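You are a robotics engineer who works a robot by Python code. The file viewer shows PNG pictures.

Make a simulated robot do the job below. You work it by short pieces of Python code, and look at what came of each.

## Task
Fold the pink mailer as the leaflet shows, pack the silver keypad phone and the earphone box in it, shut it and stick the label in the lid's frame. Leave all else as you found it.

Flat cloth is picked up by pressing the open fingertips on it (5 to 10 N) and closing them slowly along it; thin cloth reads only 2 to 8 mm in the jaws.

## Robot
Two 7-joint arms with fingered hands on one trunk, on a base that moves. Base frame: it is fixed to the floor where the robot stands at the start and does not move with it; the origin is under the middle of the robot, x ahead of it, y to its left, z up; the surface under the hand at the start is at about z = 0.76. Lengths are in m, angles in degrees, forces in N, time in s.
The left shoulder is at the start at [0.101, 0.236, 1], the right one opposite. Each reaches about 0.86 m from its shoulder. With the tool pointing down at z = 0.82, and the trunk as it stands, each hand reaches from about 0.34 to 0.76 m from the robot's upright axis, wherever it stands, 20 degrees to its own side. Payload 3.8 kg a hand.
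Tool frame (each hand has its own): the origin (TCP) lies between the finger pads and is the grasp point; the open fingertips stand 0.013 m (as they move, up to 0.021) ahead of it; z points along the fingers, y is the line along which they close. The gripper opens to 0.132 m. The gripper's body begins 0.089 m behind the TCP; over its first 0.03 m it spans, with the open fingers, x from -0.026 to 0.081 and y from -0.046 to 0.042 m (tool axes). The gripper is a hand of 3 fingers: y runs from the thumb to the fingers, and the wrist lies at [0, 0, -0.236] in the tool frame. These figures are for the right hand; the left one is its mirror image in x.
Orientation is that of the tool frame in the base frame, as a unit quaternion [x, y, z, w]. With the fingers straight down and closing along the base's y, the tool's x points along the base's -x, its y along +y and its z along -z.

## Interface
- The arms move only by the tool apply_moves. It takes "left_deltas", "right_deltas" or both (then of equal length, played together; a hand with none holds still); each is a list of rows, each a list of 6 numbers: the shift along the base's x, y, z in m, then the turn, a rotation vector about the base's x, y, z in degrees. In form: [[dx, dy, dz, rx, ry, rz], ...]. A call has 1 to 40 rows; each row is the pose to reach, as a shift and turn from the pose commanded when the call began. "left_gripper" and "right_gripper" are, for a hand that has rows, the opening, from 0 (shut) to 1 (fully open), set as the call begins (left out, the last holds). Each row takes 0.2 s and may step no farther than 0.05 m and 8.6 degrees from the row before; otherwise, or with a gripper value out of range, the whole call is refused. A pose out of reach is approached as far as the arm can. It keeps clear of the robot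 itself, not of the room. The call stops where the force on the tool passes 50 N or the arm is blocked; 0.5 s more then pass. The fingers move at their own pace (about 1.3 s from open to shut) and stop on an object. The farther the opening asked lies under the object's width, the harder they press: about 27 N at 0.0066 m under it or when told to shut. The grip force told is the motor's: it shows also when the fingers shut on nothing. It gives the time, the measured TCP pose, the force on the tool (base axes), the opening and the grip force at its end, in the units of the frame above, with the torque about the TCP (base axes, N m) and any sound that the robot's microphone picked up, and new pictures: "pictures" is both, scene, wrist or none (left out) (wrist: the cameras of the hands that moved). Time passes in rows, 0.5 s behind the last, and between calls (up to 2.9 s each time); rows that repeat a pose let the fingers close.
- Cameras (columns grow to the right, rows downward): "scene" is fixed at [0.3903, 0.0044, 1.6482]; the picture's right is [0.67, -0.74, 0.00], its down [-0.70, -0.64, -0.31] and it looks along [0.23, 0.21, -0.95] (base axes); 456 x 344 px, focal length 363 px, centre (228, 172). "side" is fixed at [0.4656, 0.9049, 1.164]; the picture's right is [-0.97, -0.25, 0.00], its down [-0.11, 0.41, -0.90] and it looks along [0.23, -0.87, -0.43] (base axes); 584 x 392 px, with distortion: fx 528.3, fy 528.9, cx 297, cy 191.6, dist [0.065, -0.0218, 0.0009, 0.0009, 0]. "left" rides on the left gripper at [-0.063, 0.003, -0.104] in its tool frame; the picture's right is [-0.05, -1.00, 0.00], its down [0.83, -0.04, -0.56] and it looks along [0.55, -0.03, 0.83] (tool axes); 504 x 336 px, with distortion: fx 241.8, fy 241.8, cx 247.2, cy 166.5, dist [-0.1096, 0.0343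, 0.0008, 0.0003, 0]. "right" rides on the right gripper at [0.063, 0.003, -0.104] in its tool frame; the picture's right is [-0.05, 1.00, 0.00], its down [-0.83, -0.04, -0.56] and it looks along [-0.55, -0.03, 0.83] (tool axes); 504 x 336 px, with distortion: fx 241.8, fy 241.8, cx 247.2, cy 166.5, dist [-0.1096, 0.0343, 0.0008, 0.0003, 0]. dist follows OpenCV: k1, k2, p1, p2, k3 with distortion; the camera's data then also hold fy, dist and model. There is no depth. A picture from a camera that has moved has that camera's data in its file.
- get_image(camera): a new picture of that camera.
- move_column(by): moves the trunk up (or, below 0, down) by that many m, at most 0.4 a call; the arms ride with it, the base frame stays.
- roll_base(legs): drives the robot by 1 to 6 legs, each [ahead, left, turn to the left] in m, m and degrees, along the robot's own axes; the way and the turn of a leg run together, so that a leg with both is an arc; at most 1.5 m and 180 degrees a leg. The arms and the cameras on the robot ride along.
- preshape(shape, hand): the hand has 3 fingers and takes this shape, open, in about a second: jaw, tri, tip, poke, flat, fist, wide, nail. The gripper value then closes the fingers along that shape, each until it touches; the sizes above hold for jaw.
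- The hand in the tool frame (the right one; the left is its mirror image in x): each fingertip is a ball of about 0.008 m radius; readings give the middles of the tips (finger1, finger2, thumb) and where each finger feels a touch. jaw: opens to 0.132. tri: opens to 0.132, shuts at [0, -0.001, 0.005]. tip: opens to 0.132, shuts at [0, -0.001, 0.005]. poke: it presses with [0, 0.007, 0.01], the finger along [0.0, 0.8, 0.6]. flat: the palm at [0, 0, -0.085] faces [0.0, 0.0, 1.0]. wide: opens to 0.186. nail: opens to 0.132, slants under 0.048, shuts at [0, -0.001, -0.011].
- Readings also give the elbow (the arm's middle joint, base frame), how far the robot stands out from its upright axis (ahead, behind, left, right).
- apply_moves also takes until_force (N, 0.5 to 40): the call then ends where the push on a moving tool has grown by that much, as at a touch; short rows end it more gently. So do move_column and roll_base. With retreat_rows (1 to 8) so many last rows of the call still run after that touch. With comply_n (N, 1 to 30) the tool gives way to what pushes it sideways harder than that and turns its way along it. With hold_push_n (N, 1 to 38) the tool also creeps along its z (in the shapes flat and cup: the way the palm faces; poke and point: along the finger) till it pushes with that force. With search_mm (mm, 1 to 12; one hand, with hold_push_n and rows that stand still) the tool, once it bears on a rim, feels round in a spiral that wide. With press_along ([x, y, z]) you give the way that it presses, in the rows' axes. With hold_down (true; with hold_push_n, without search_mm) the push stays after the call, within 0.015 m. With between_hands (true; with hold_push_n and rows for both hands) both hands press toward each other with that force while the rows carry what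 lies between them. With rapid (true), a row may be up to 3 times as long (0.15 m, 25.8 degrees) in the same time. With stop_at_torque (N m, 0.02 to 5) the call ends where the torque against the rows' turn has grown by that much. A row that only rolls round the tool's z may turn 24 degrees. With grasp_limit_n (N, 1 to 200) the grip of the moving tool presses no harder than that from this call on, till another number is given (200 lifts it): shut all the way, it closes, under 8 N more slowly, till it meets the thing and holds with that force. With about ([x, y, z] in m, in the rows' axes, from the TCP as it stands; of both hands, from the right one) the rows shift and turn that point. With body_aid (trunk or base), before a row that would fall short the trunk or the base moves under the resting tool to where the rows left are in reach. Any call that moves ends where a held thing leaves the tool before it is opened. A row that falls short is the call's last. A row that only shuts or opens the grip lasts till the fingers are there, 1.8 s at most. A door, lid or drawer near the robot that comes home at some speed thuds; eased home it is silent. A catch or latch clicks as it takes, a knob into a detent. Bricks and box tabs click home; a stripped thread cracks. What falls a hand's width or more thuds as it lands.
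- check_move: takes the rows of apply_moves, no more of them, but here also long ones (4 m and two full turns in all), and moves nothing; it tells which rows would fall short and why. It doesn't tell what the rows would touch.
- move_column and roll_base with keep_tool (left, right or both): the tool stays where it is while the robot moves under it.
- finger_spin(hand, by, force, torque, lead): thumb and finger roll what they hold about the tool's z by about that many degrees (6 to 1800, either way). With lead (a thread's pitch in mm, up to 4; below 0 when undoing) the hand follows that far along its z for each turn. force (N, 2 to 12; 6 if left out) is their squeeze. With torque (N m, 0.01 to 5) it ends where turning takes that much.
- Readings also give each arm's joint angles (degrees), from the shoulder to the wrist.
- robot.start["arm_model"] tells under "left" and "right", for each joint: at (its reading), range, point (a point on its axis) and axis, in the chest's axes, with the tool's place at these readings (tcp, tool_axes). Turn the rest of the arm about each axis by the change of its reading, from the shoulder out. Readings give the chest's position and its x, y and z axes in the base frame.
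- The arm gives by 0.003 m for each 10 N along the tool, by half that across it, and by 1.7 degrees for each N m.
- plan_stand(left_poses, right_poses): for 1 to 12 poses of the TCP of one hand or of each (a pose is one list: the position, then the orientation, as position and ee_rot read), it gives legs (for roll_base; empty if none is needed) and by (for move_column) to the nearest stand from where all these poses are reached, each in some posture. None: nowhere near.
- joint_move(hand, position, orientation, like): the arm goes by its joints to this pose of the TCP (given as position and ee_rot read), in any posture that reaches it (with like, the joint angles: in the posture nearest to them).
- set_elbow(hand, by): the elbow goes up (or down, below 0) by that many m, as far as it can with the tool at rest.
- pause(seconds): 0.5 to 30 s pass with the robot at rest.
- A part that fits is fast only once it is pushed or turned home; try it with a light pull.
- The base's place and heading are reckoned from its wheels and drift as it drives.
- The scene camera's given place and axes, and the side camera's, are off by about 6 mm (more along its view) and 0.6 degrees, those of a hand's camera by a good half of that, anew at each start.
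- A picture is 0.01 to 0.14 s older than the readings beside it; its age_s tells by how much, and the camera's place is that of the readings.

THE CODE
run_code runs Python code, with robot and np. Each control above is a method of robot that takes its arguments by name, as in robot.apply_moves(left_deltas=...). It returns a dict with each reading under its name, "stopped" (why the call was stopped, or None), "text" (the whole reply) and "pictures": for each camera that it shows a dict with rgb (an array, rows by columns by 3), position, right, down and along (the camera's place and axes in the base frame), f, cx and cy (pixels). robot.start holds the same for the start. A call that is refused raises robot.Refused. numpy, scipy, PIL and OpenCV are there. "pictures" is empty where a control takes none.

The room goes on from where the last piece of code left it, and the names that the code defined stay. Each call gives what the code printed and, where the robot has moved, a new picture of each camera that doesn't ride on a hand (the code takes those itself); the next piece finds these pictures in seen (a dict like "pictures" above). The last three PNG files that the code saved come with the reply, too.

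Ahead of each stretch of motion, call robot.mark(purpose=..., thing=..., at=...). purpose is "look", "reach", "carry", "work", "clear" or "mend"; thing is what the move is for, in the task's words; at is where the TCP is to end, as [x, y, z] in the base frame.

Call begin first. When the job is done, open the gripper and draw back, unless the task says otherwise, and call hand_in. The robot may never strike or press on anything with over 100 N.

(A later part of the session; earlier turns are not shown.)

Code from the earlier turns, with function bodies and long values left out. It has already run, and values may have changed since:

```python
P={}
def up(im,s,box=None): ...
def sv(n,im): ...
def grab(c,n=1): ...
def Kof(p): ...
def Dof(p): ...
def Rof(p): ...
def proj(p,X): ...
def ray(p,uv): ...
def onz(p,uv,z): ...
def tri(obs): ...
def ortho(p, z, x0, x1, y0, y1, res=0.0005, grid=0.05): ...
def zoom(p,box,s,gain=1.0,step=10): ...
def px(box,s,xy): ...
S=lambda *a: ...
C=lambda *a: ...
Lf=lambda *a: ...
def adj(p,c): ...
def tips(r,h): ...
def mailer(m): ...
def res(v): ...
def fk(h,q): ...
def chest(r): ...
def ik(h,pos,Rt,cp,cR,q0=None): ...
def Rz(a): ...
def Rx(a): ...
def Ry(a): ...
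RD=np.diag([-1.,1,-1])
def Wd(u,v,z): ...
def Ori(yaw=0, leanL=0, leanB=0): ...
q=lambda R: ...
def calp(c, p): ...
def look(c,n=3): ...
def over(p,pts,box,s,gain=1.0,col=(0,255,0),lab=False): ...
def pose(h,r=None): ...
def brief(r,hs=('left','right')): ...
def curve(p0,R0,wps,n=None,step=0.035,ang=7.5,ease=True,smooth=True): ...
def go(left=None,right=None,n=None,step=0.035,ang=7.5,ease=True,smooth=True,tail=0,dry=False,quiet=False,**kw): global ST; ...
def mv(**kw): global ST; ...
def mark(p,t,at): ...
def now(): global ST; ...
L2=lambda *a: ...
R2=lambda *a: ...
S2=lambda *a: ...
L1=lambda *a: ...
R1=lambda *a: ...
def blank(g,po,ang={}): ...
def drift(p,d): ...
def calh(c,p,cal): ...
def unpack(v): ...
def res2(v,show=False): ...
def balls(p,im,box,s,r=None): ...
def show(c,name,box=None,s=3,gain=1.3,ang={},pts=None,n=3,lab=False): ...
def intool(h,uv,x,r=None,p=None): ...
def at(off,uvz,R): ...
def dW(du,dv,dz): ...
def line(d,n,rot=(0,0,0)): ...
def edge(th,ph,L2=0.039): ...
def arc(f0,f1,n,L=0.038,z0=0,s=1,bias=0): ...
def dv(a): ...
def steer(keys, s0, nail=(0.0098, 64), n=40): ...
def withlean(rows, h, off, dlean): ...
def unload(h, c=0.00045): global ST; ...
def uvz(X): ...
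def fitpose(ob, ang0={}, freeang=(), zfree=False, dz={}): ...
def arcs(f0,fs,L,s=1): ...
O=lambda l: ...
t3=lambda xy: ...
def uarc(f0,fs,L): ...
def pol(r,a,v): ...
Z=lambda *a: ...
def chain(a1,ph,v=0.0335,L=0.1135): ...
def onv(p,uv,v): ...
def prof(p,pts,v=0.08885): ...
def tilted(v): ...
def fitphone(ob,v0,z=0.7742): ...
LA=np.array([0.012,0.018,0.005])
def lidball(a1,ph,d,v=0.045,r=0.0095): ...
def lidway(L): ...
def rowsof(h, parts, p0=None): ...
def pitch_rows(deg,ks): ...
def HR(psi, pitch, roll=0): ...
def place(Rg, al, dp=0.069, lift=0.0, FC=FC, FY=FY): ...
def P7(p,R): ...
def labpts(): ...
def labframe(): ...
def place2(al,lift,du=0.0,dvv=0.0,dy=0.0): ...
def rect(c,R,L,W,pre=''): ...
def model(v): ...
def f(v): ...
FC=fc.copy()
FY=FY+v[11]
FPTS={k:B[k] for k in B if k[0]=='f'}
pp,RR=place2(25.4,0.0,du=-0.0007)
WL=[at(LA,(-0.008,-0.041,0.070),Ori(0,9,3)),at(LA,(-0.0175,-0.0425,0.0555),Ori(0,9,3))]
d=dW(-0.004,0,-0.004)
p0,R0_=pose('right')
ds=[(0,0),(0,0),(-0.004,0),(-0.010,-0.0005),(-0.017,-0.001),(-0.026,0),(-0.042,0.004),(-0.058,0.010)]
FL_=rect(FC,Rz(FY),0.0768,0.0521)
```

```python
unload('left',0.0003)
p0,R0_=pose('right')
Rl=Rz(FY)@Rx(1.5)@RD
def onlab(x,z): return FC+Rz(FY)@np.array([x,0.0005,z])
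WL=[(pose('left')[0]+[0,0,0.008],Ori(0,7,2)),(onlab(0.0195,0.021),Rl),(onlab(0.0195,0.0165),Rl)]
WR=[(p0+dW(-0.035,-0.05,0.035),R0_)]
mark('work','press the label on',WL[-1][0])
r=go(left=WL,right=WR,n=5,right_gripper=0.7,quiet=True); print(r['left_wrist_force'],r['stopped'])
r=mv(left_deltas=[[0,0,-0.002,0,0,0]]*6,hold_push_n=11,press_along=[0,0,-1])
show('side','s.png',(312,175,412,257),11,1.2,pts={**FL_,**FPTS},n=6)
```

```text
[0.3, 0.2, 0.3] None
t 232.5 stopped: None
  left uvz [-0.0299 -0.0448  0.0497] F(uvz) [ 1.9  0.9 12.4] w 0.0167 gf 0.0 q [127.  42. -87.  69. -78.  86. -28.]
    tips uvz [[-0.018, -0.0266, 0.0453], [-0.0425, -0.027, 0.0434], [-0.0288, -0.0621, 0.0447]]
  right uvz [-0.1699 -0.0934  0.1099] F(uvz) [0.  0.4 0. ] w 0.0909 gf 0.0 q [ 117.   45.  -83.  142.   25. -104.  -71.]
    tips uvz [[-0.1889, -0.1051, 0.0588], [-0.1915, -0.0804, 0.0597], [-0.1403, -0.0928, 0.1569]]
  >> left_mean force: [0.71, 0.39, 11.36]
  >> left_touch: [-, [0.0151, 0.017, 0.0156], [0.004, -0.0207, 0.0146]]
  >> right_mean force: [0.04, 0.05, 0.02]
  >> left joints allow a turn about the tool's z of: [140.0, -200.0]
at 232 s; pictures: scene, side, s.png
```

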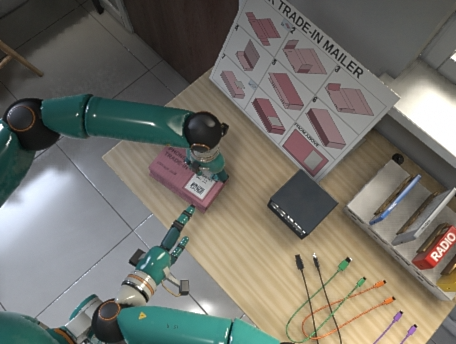

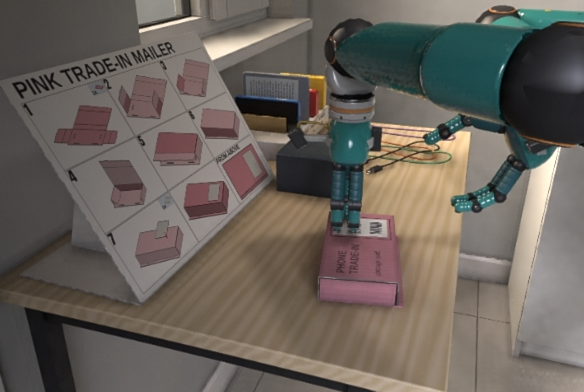

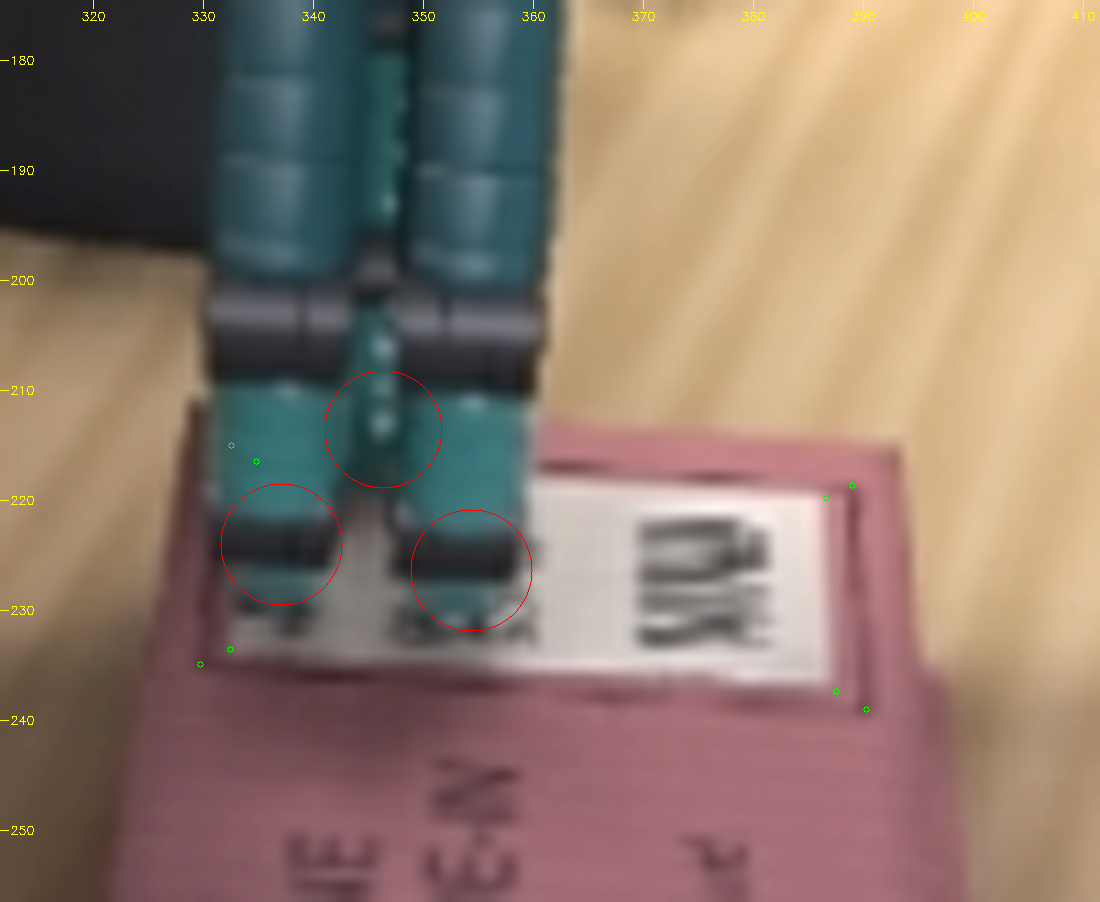

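```python
ex=Rz(FY)[:,0]
s0=look('side',8)['rgb'].astype(float)
r=mv(left_deltas=[[float(x) for x in -ex*d]+[0,0,0] for d in (0.003,0.006)],hold_push_n=9,press_along=[0,0,-1])
show('side','s.png',(312,175,412,257),11,1.2,pts={**FL_,**FPTS},n=8)
def shift(a,b,box):
    import cv2
    g=lambda x:cv2.resize(x[box[1]:box[3],box[0]:box[2]].mean(2).astype(np.float32),None,fx=4,fy=4,interpolation=cv2.INTER_CUBIC)
    M=np.eye(2,3,dtype=np.float32); A_,B_=g(a),g(b); cv2.findTransformECC(A_,B_,M,cv2.MOTION_TRANSLATION); return (M[:,2]/4).round(2)
s1=P['side']['rgb'].astype(float)
print('label',shift(s0,s1,(368,221,386,236)),'box',shift(s0,s1,(330,245,385,275)))
```

```text
t 233.3 stopped: None
  left uvz [-0.0334 -0.0429  0.0493] F(uvz) [2.5 0.2 7. ] w 0.0211 gf 0.0 q [127.  42. -87.  71. -78.  86. -27.]
    tips uvz [[-0.0224, -0.0255, 0.0448], [-0.0458, -0.0263, 0.0447], [-0.0329, -0.0618, 0.045]]
  right uvz [-0.1696 -0.0935  0.1097] F(uvz) [ 0.2 -0.4  0.2] w 0.0909 gf 0.1 q [ 117.   46.  -83.  142.   25. -104.  -71.]
    tips uvz [[-0.1886, -0.1051, 0.0586], [-0.1912, -0.0804, 0.0595], [-0.14, -0.0928, 0.1567]]
  >> left_touch: [[-0.0072, 0.0163, 0.0146], -, [0.0038, -0.0216, 0.0135]]
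  >> left joints allow a turn about the tool's z of: [140.0, -200.0]
label [-0.08 -0.04] box [ 0.01 -0.  ]
at 233 s; pictures: scene, side, s.png
```

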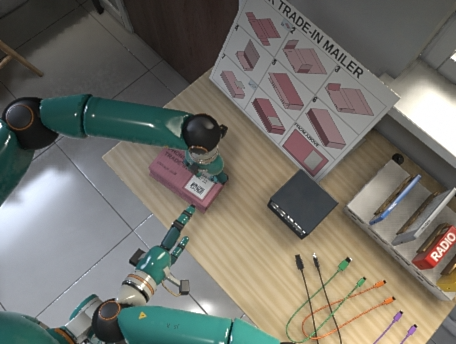

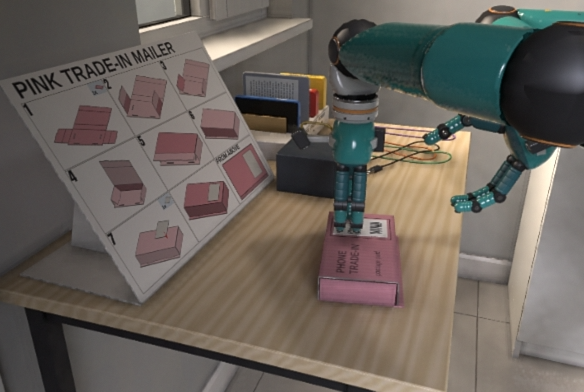

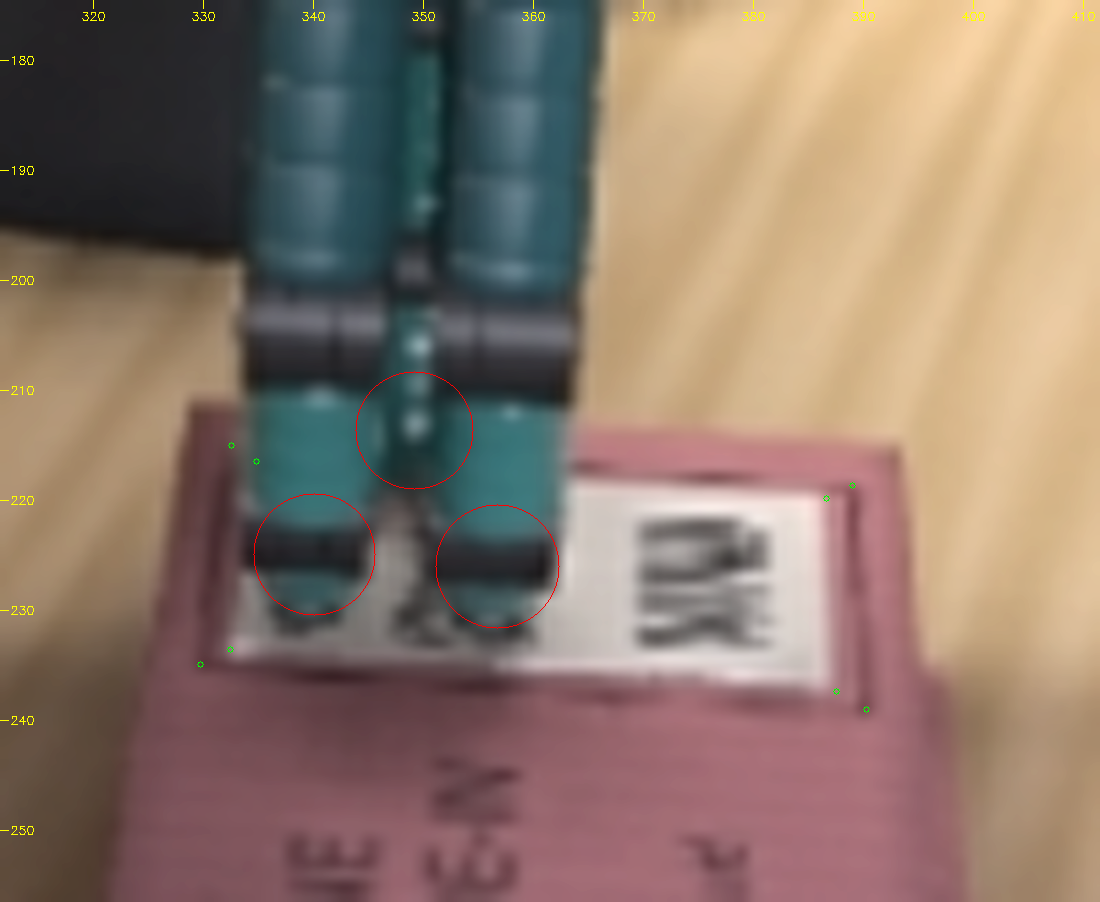

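```python
r=mv(left_deltas=[[float(x) for x in -ex*d]+[0,0,0] for d in list(np.linspace(0.004,0.0365,9))+[0.0365]*2],hold_push_n=10,press_along=[0,0,-1])
show('side','s.png',(312,175,412,257),11,1.2,pts={**FL_,**FPTS},n=8)
s1=P['side']['rgb'].astype(float)
print('box',shift(s0,s1,(330,245,385,275)))
```

```text
t 235.8 stopped: None
  left uvz [-0.07   -0.0451  0.0511] F(uvz) [ 4.5 -0.9  9.6] w 0.0208 gf 0.0 q [127.  46. -87.  82. -79.  84. -19.]
    tips uvz [[-0.059, -0.0265, 0.0468], [-0.0824, -0.0279, 0.047], [-0.069, -0.0649, 0.0469]]
  right uvz [-0.1696 -0.0936  0.1098] F(uvz) [-0.2 -0.3  0.1] w 0.0909 gf 0.1 q [ 117.   46.  -83.  142.   25. -104.  -71.]
    tips uvz [[-0.1886, -0.1052, 0.0587], [-0.1912, -0.0805, 0.0596], [-0.14, -0.0929, 0.1568]]
  >> left_mean force: [3.32, 0.3, 9.5]
  >> left_touch: [-, [0.0117, 0.0166, 0.0153], [0.0002, -0.0228, 0.014]]
  >> right_mean force: [0.15, 0.04, 0.09]
  >> left joints allow a turn about the tool's z of: [150.0, -210.0]
box [0.16 0.05]
at 236 s; pictures: scene, side, s.png
```

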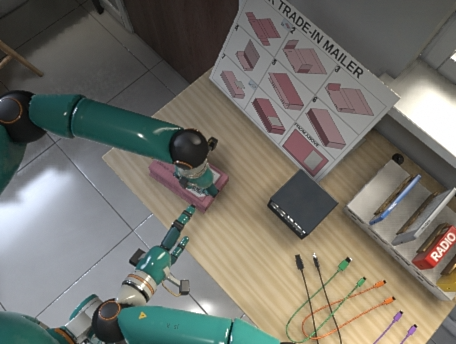

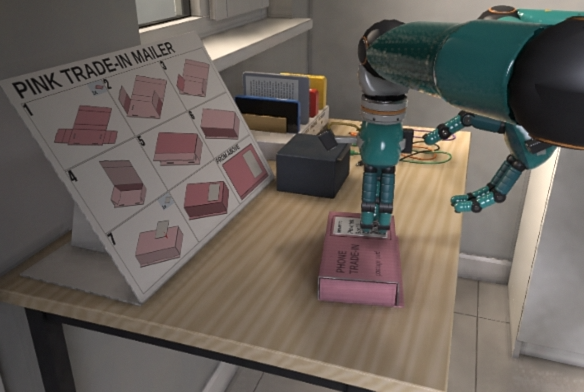

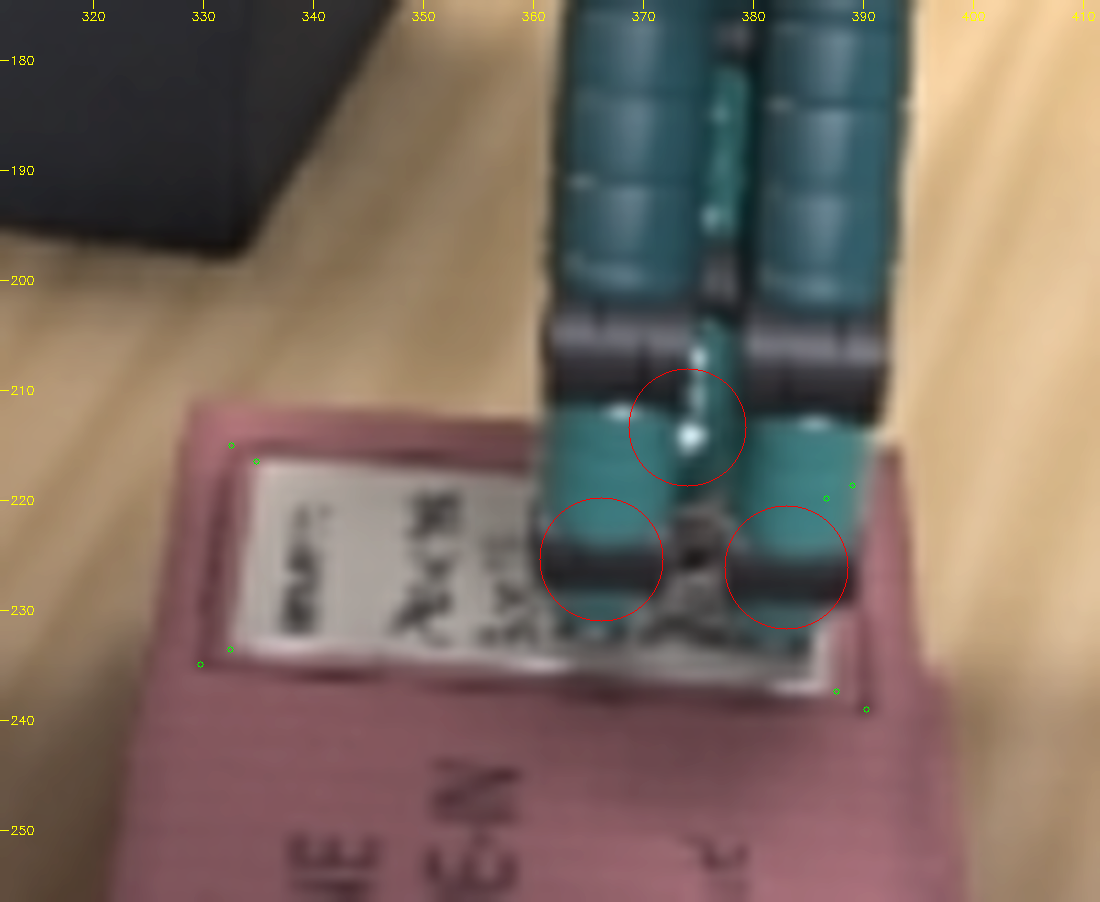

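```python
r=mv(left_deltas=[[float(x) for x in ex*d]+[0,0,0] for d in np.linspace(0.004,0.040,8)],left_gripper=0.03,hold_push_n=10,press_along=[0,0,-1])
show('side','s.png',(312,175,412,257),11,1.2,pts={**FL_,**FPTS},n=8)
s1=P['side']['rgb'].astype(float)
print('label',shift(s0,s1,(368,221,386,236)),'box',shift(s0,s1,(330,245,385,275)))
```

```text
t 237.9 stopped: None
  left uvz [-0.0333 -0.0453  0.0473] F(uvz) [-3.7  0.8 11.1] w 0.0046 gf 2.5 q [127.  42. -87.  70. -79.  86. -28.]
    tips uvz [[-0.0209, -0.0398, 0.0443], [-0.0449, -0.0407, 0.0458], [-0.0323, -0.0493, 0.0455]]
  right uvz [-0.1701 -0.0935  0.11  ] F(uvz) [-0.1 -0.2 -0.1] w 0.0909 gf 0.0 q [ 117.   45.  -83.  142.   25. -104.  -71.]
    tips uvz [[-0.1891, -0.1051, 0.0589], [-0.1917, -0.0805, 0.0598], [-0.1405, -0.0929, 0.157]]
  >> left_touch: [[-0.0077, 0.0029, 0.0085], [0.0128, 0.0023, 0.0094], [0.0031, -0.003, 0.0084]]
  >> left joints allow a turn about the tool's z of: [140.0, -200.0]
label [-0.05 -0.02] box [ 0.04 -0.03]
at 238 s; pictures: scene, side, s.png
```

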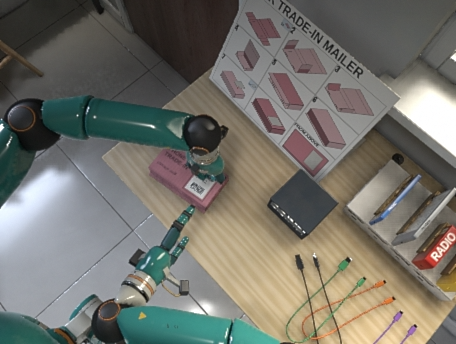

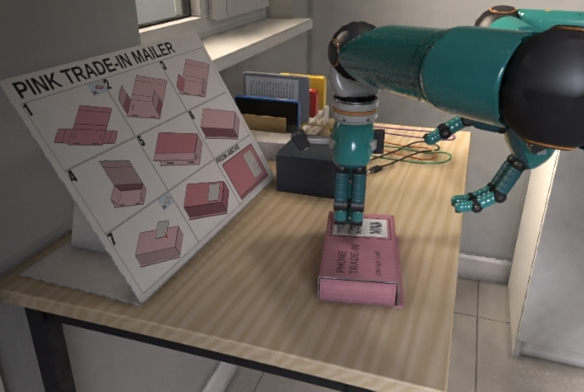

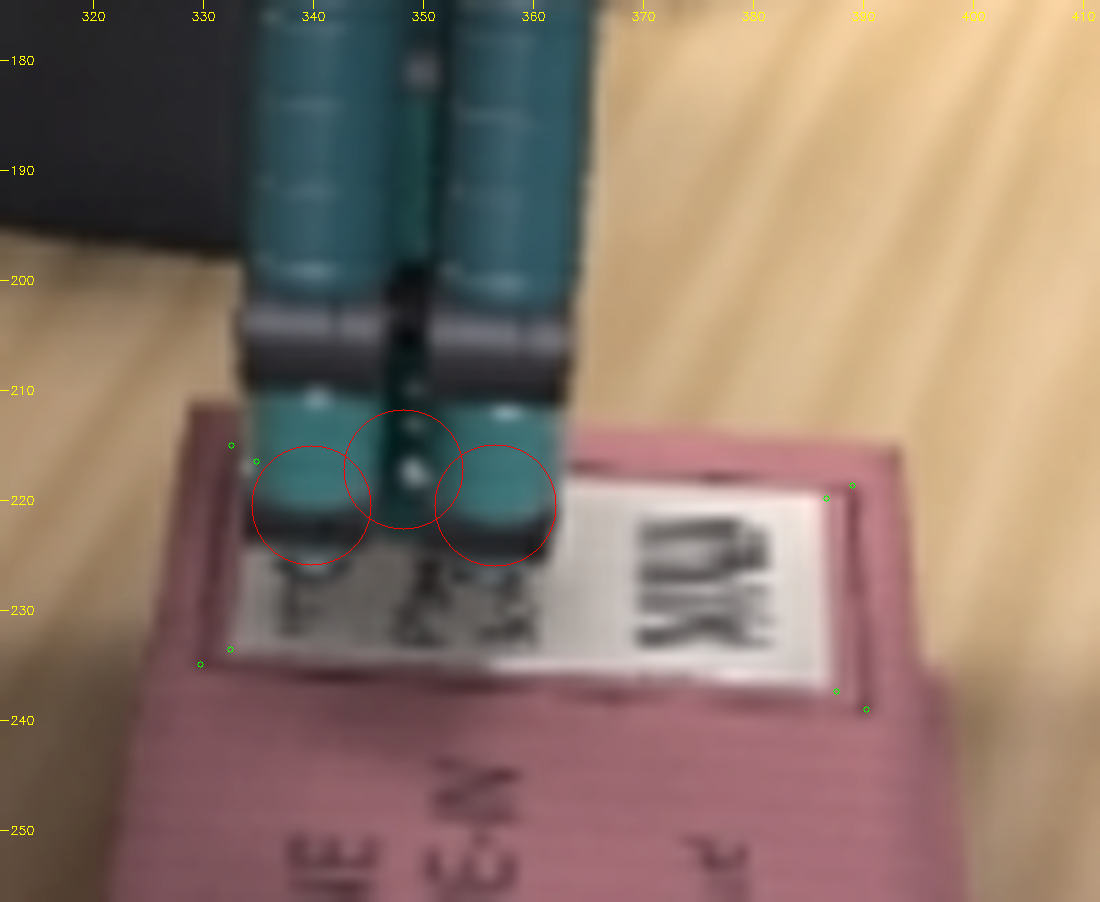

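```python
unload('left',0.0003)
pl,Rl_=pose('left')
WL=[(pl+dW(-0.035,0.04,0.085),Ori(0,3,2)),(Wd(-0.135,0.075,0.175),Ori(0,5,4))]
mark('clear','pink mailer',WL[-1][0])
r=go(left=[(pl+[0,0,0.03],Rl_)],n=2,quiet=True)
r=go(left=WL,left_gripper=1.0)
show('side','s.png',(300,190,420,320),8,1.2,pts={},n=8)
show('scene','c.png',(135,125,245,225),10,1.0,pts={},n=8)
show('left','l.png',None,2,1.1,pts={})
```

```text
t 240.9 stopped: None
  left uvz [-0.1362  0.0772  0.1758] F(uvz) [0.  0.3 0. ] w 0.1307 gf 0.1 q [135.  76. -78. 109. -70.  90. -20.]
    tips uvz [[-0.1231, 0.1502, 0.166], [-0.1477, 0.1507, 0.1636], [-0.1352, 0.0022, 0.1779]]
  right uvz [-0.1685 -0.094   0.1115] F(uvz) [ 0.3 -0.5 -0.4] w 0.0909 gf 0.1 q [ 118.   46.  -83.  143.   25. -104.  -72.]
    tips uvz [[-0.1876, -0.1056, 0.0604], [-0.1901, -0.081, 0.0613], [-0.139, -0.0933, 0.1585]]
  >> left joints allow a turn about the tool's z of: [150.0, -200.0]
at 241 s; pictures: scene, side, s.png, c.png, l.png
```

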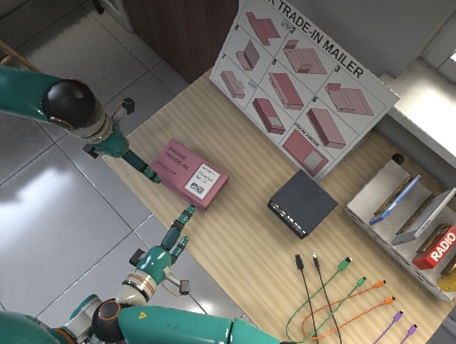

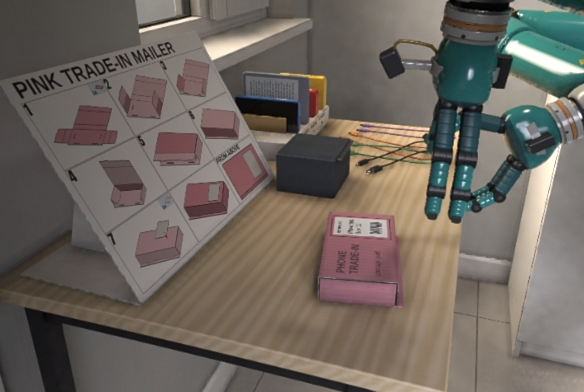

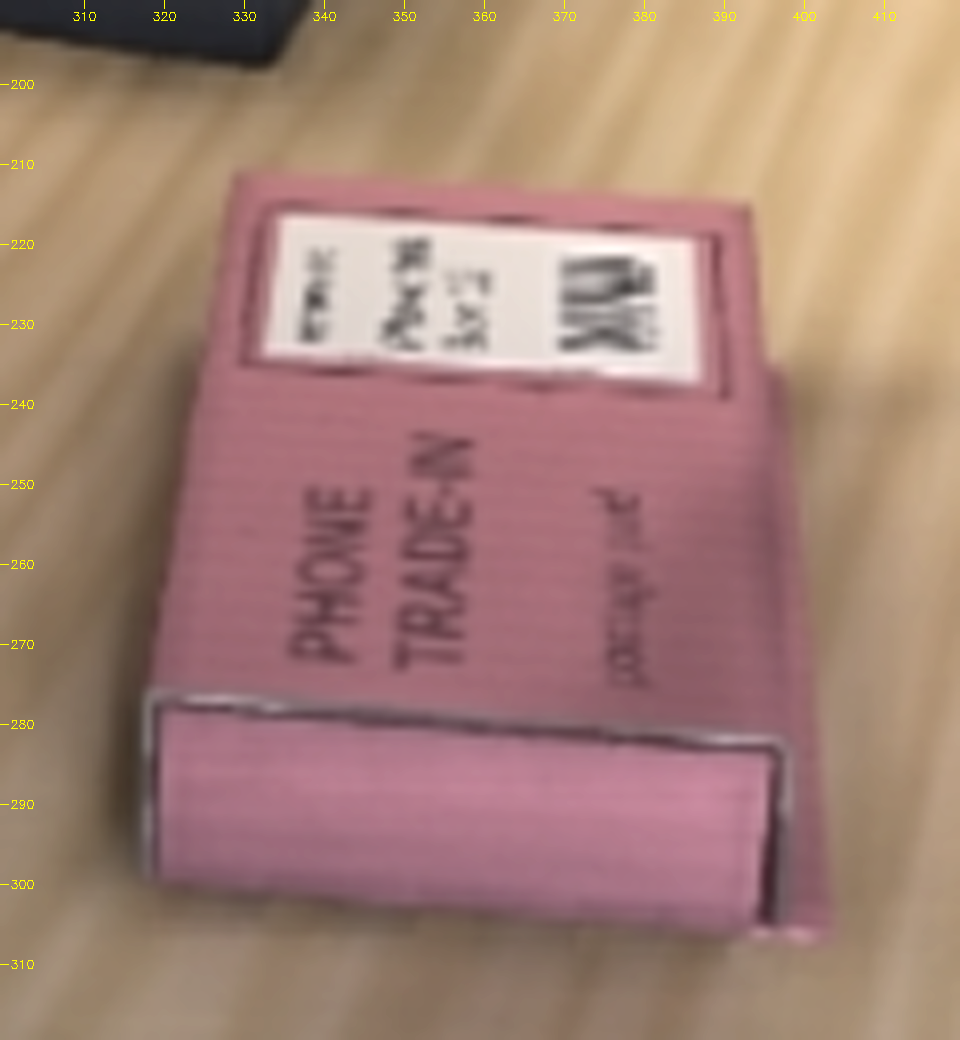

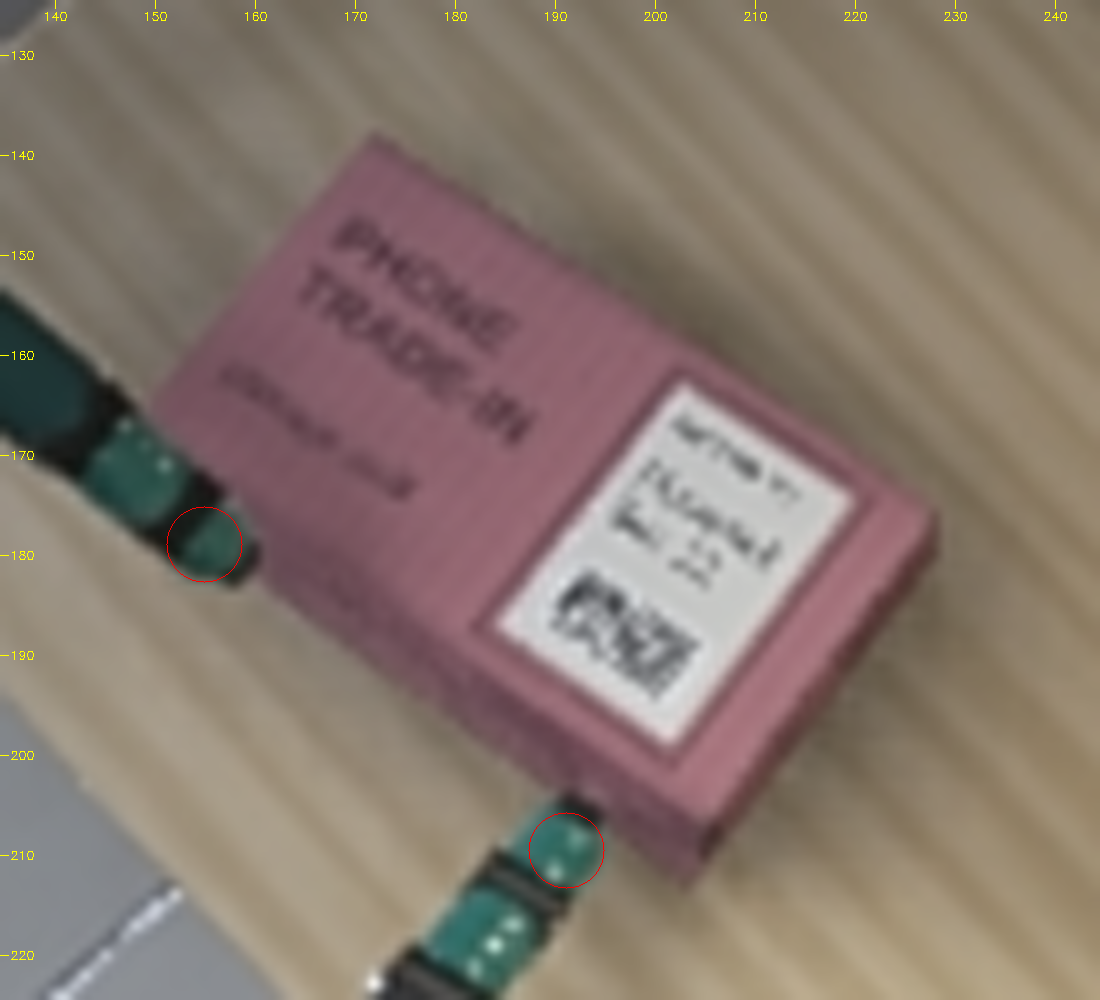

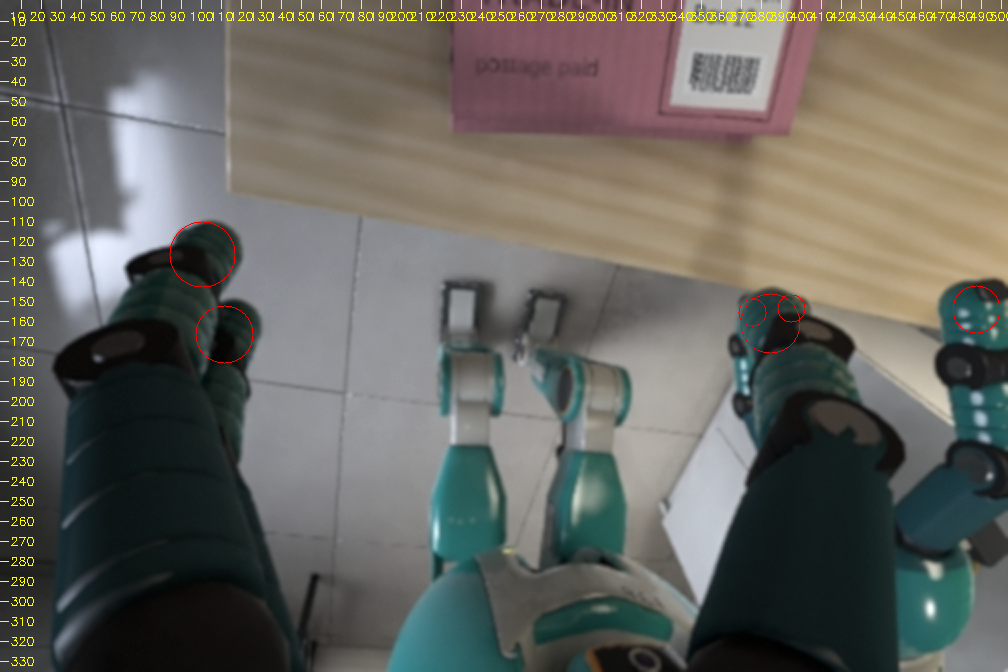

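```python
from PIL import Image
for c,n in (('scene','c.png'),('side','s.png')):
    a=robot.start['pictures'][c]['rgb']; b=look(c,4)['rgb']
    im=Image.fromarray(np.concatenate([np.asarray(a,np.uint8),np.clip(b,0,255).astype(np.uint8)],1)); im.resize((int(im.width*1.5),int(im.height*1.5)),Image.BICUBIC).save(n)
```

```text
at 241 s; pictures: c.png, s.png
```

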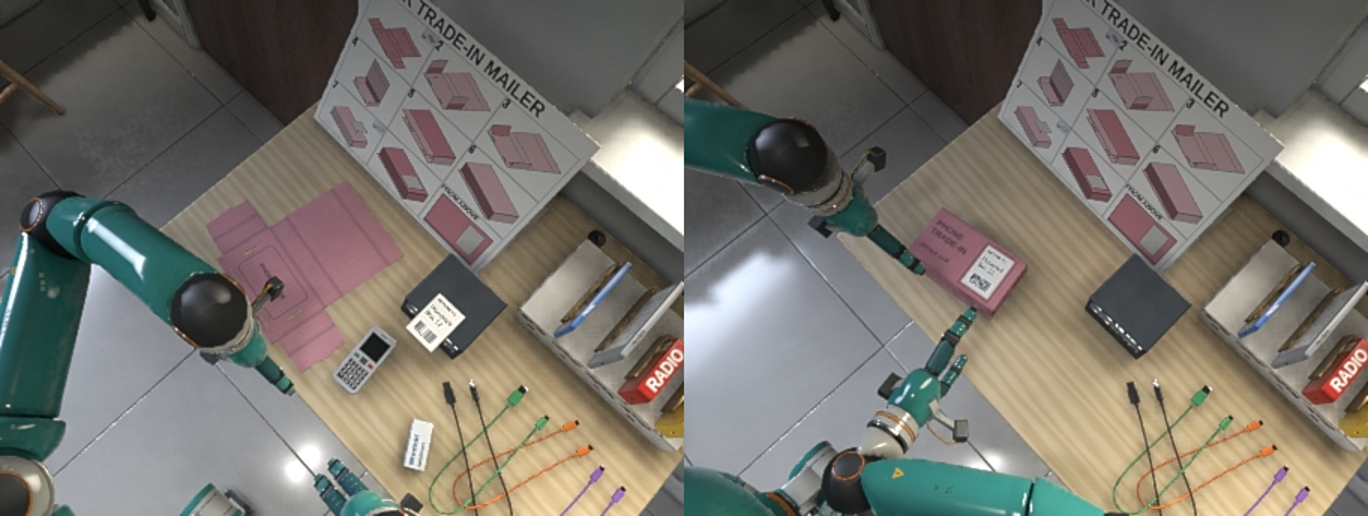

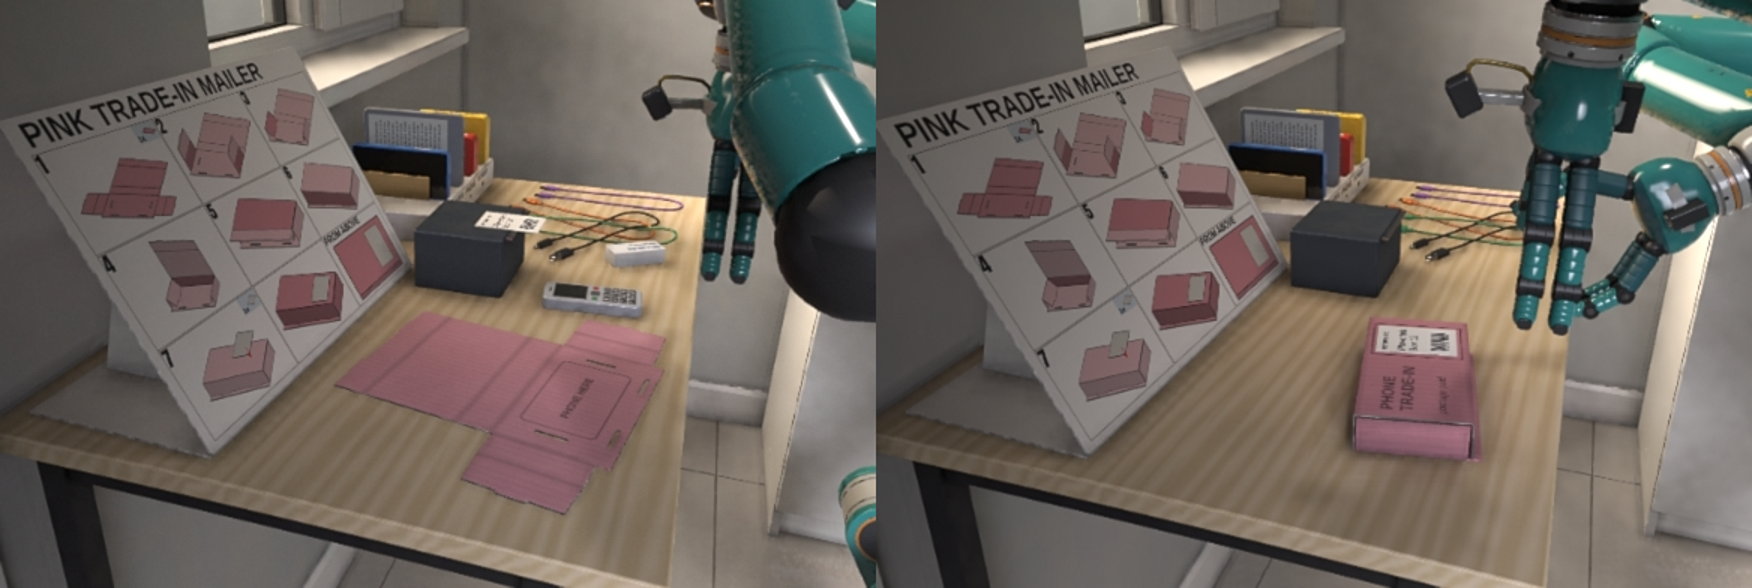

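Request:
hand_in()

```text
Handed in.
```

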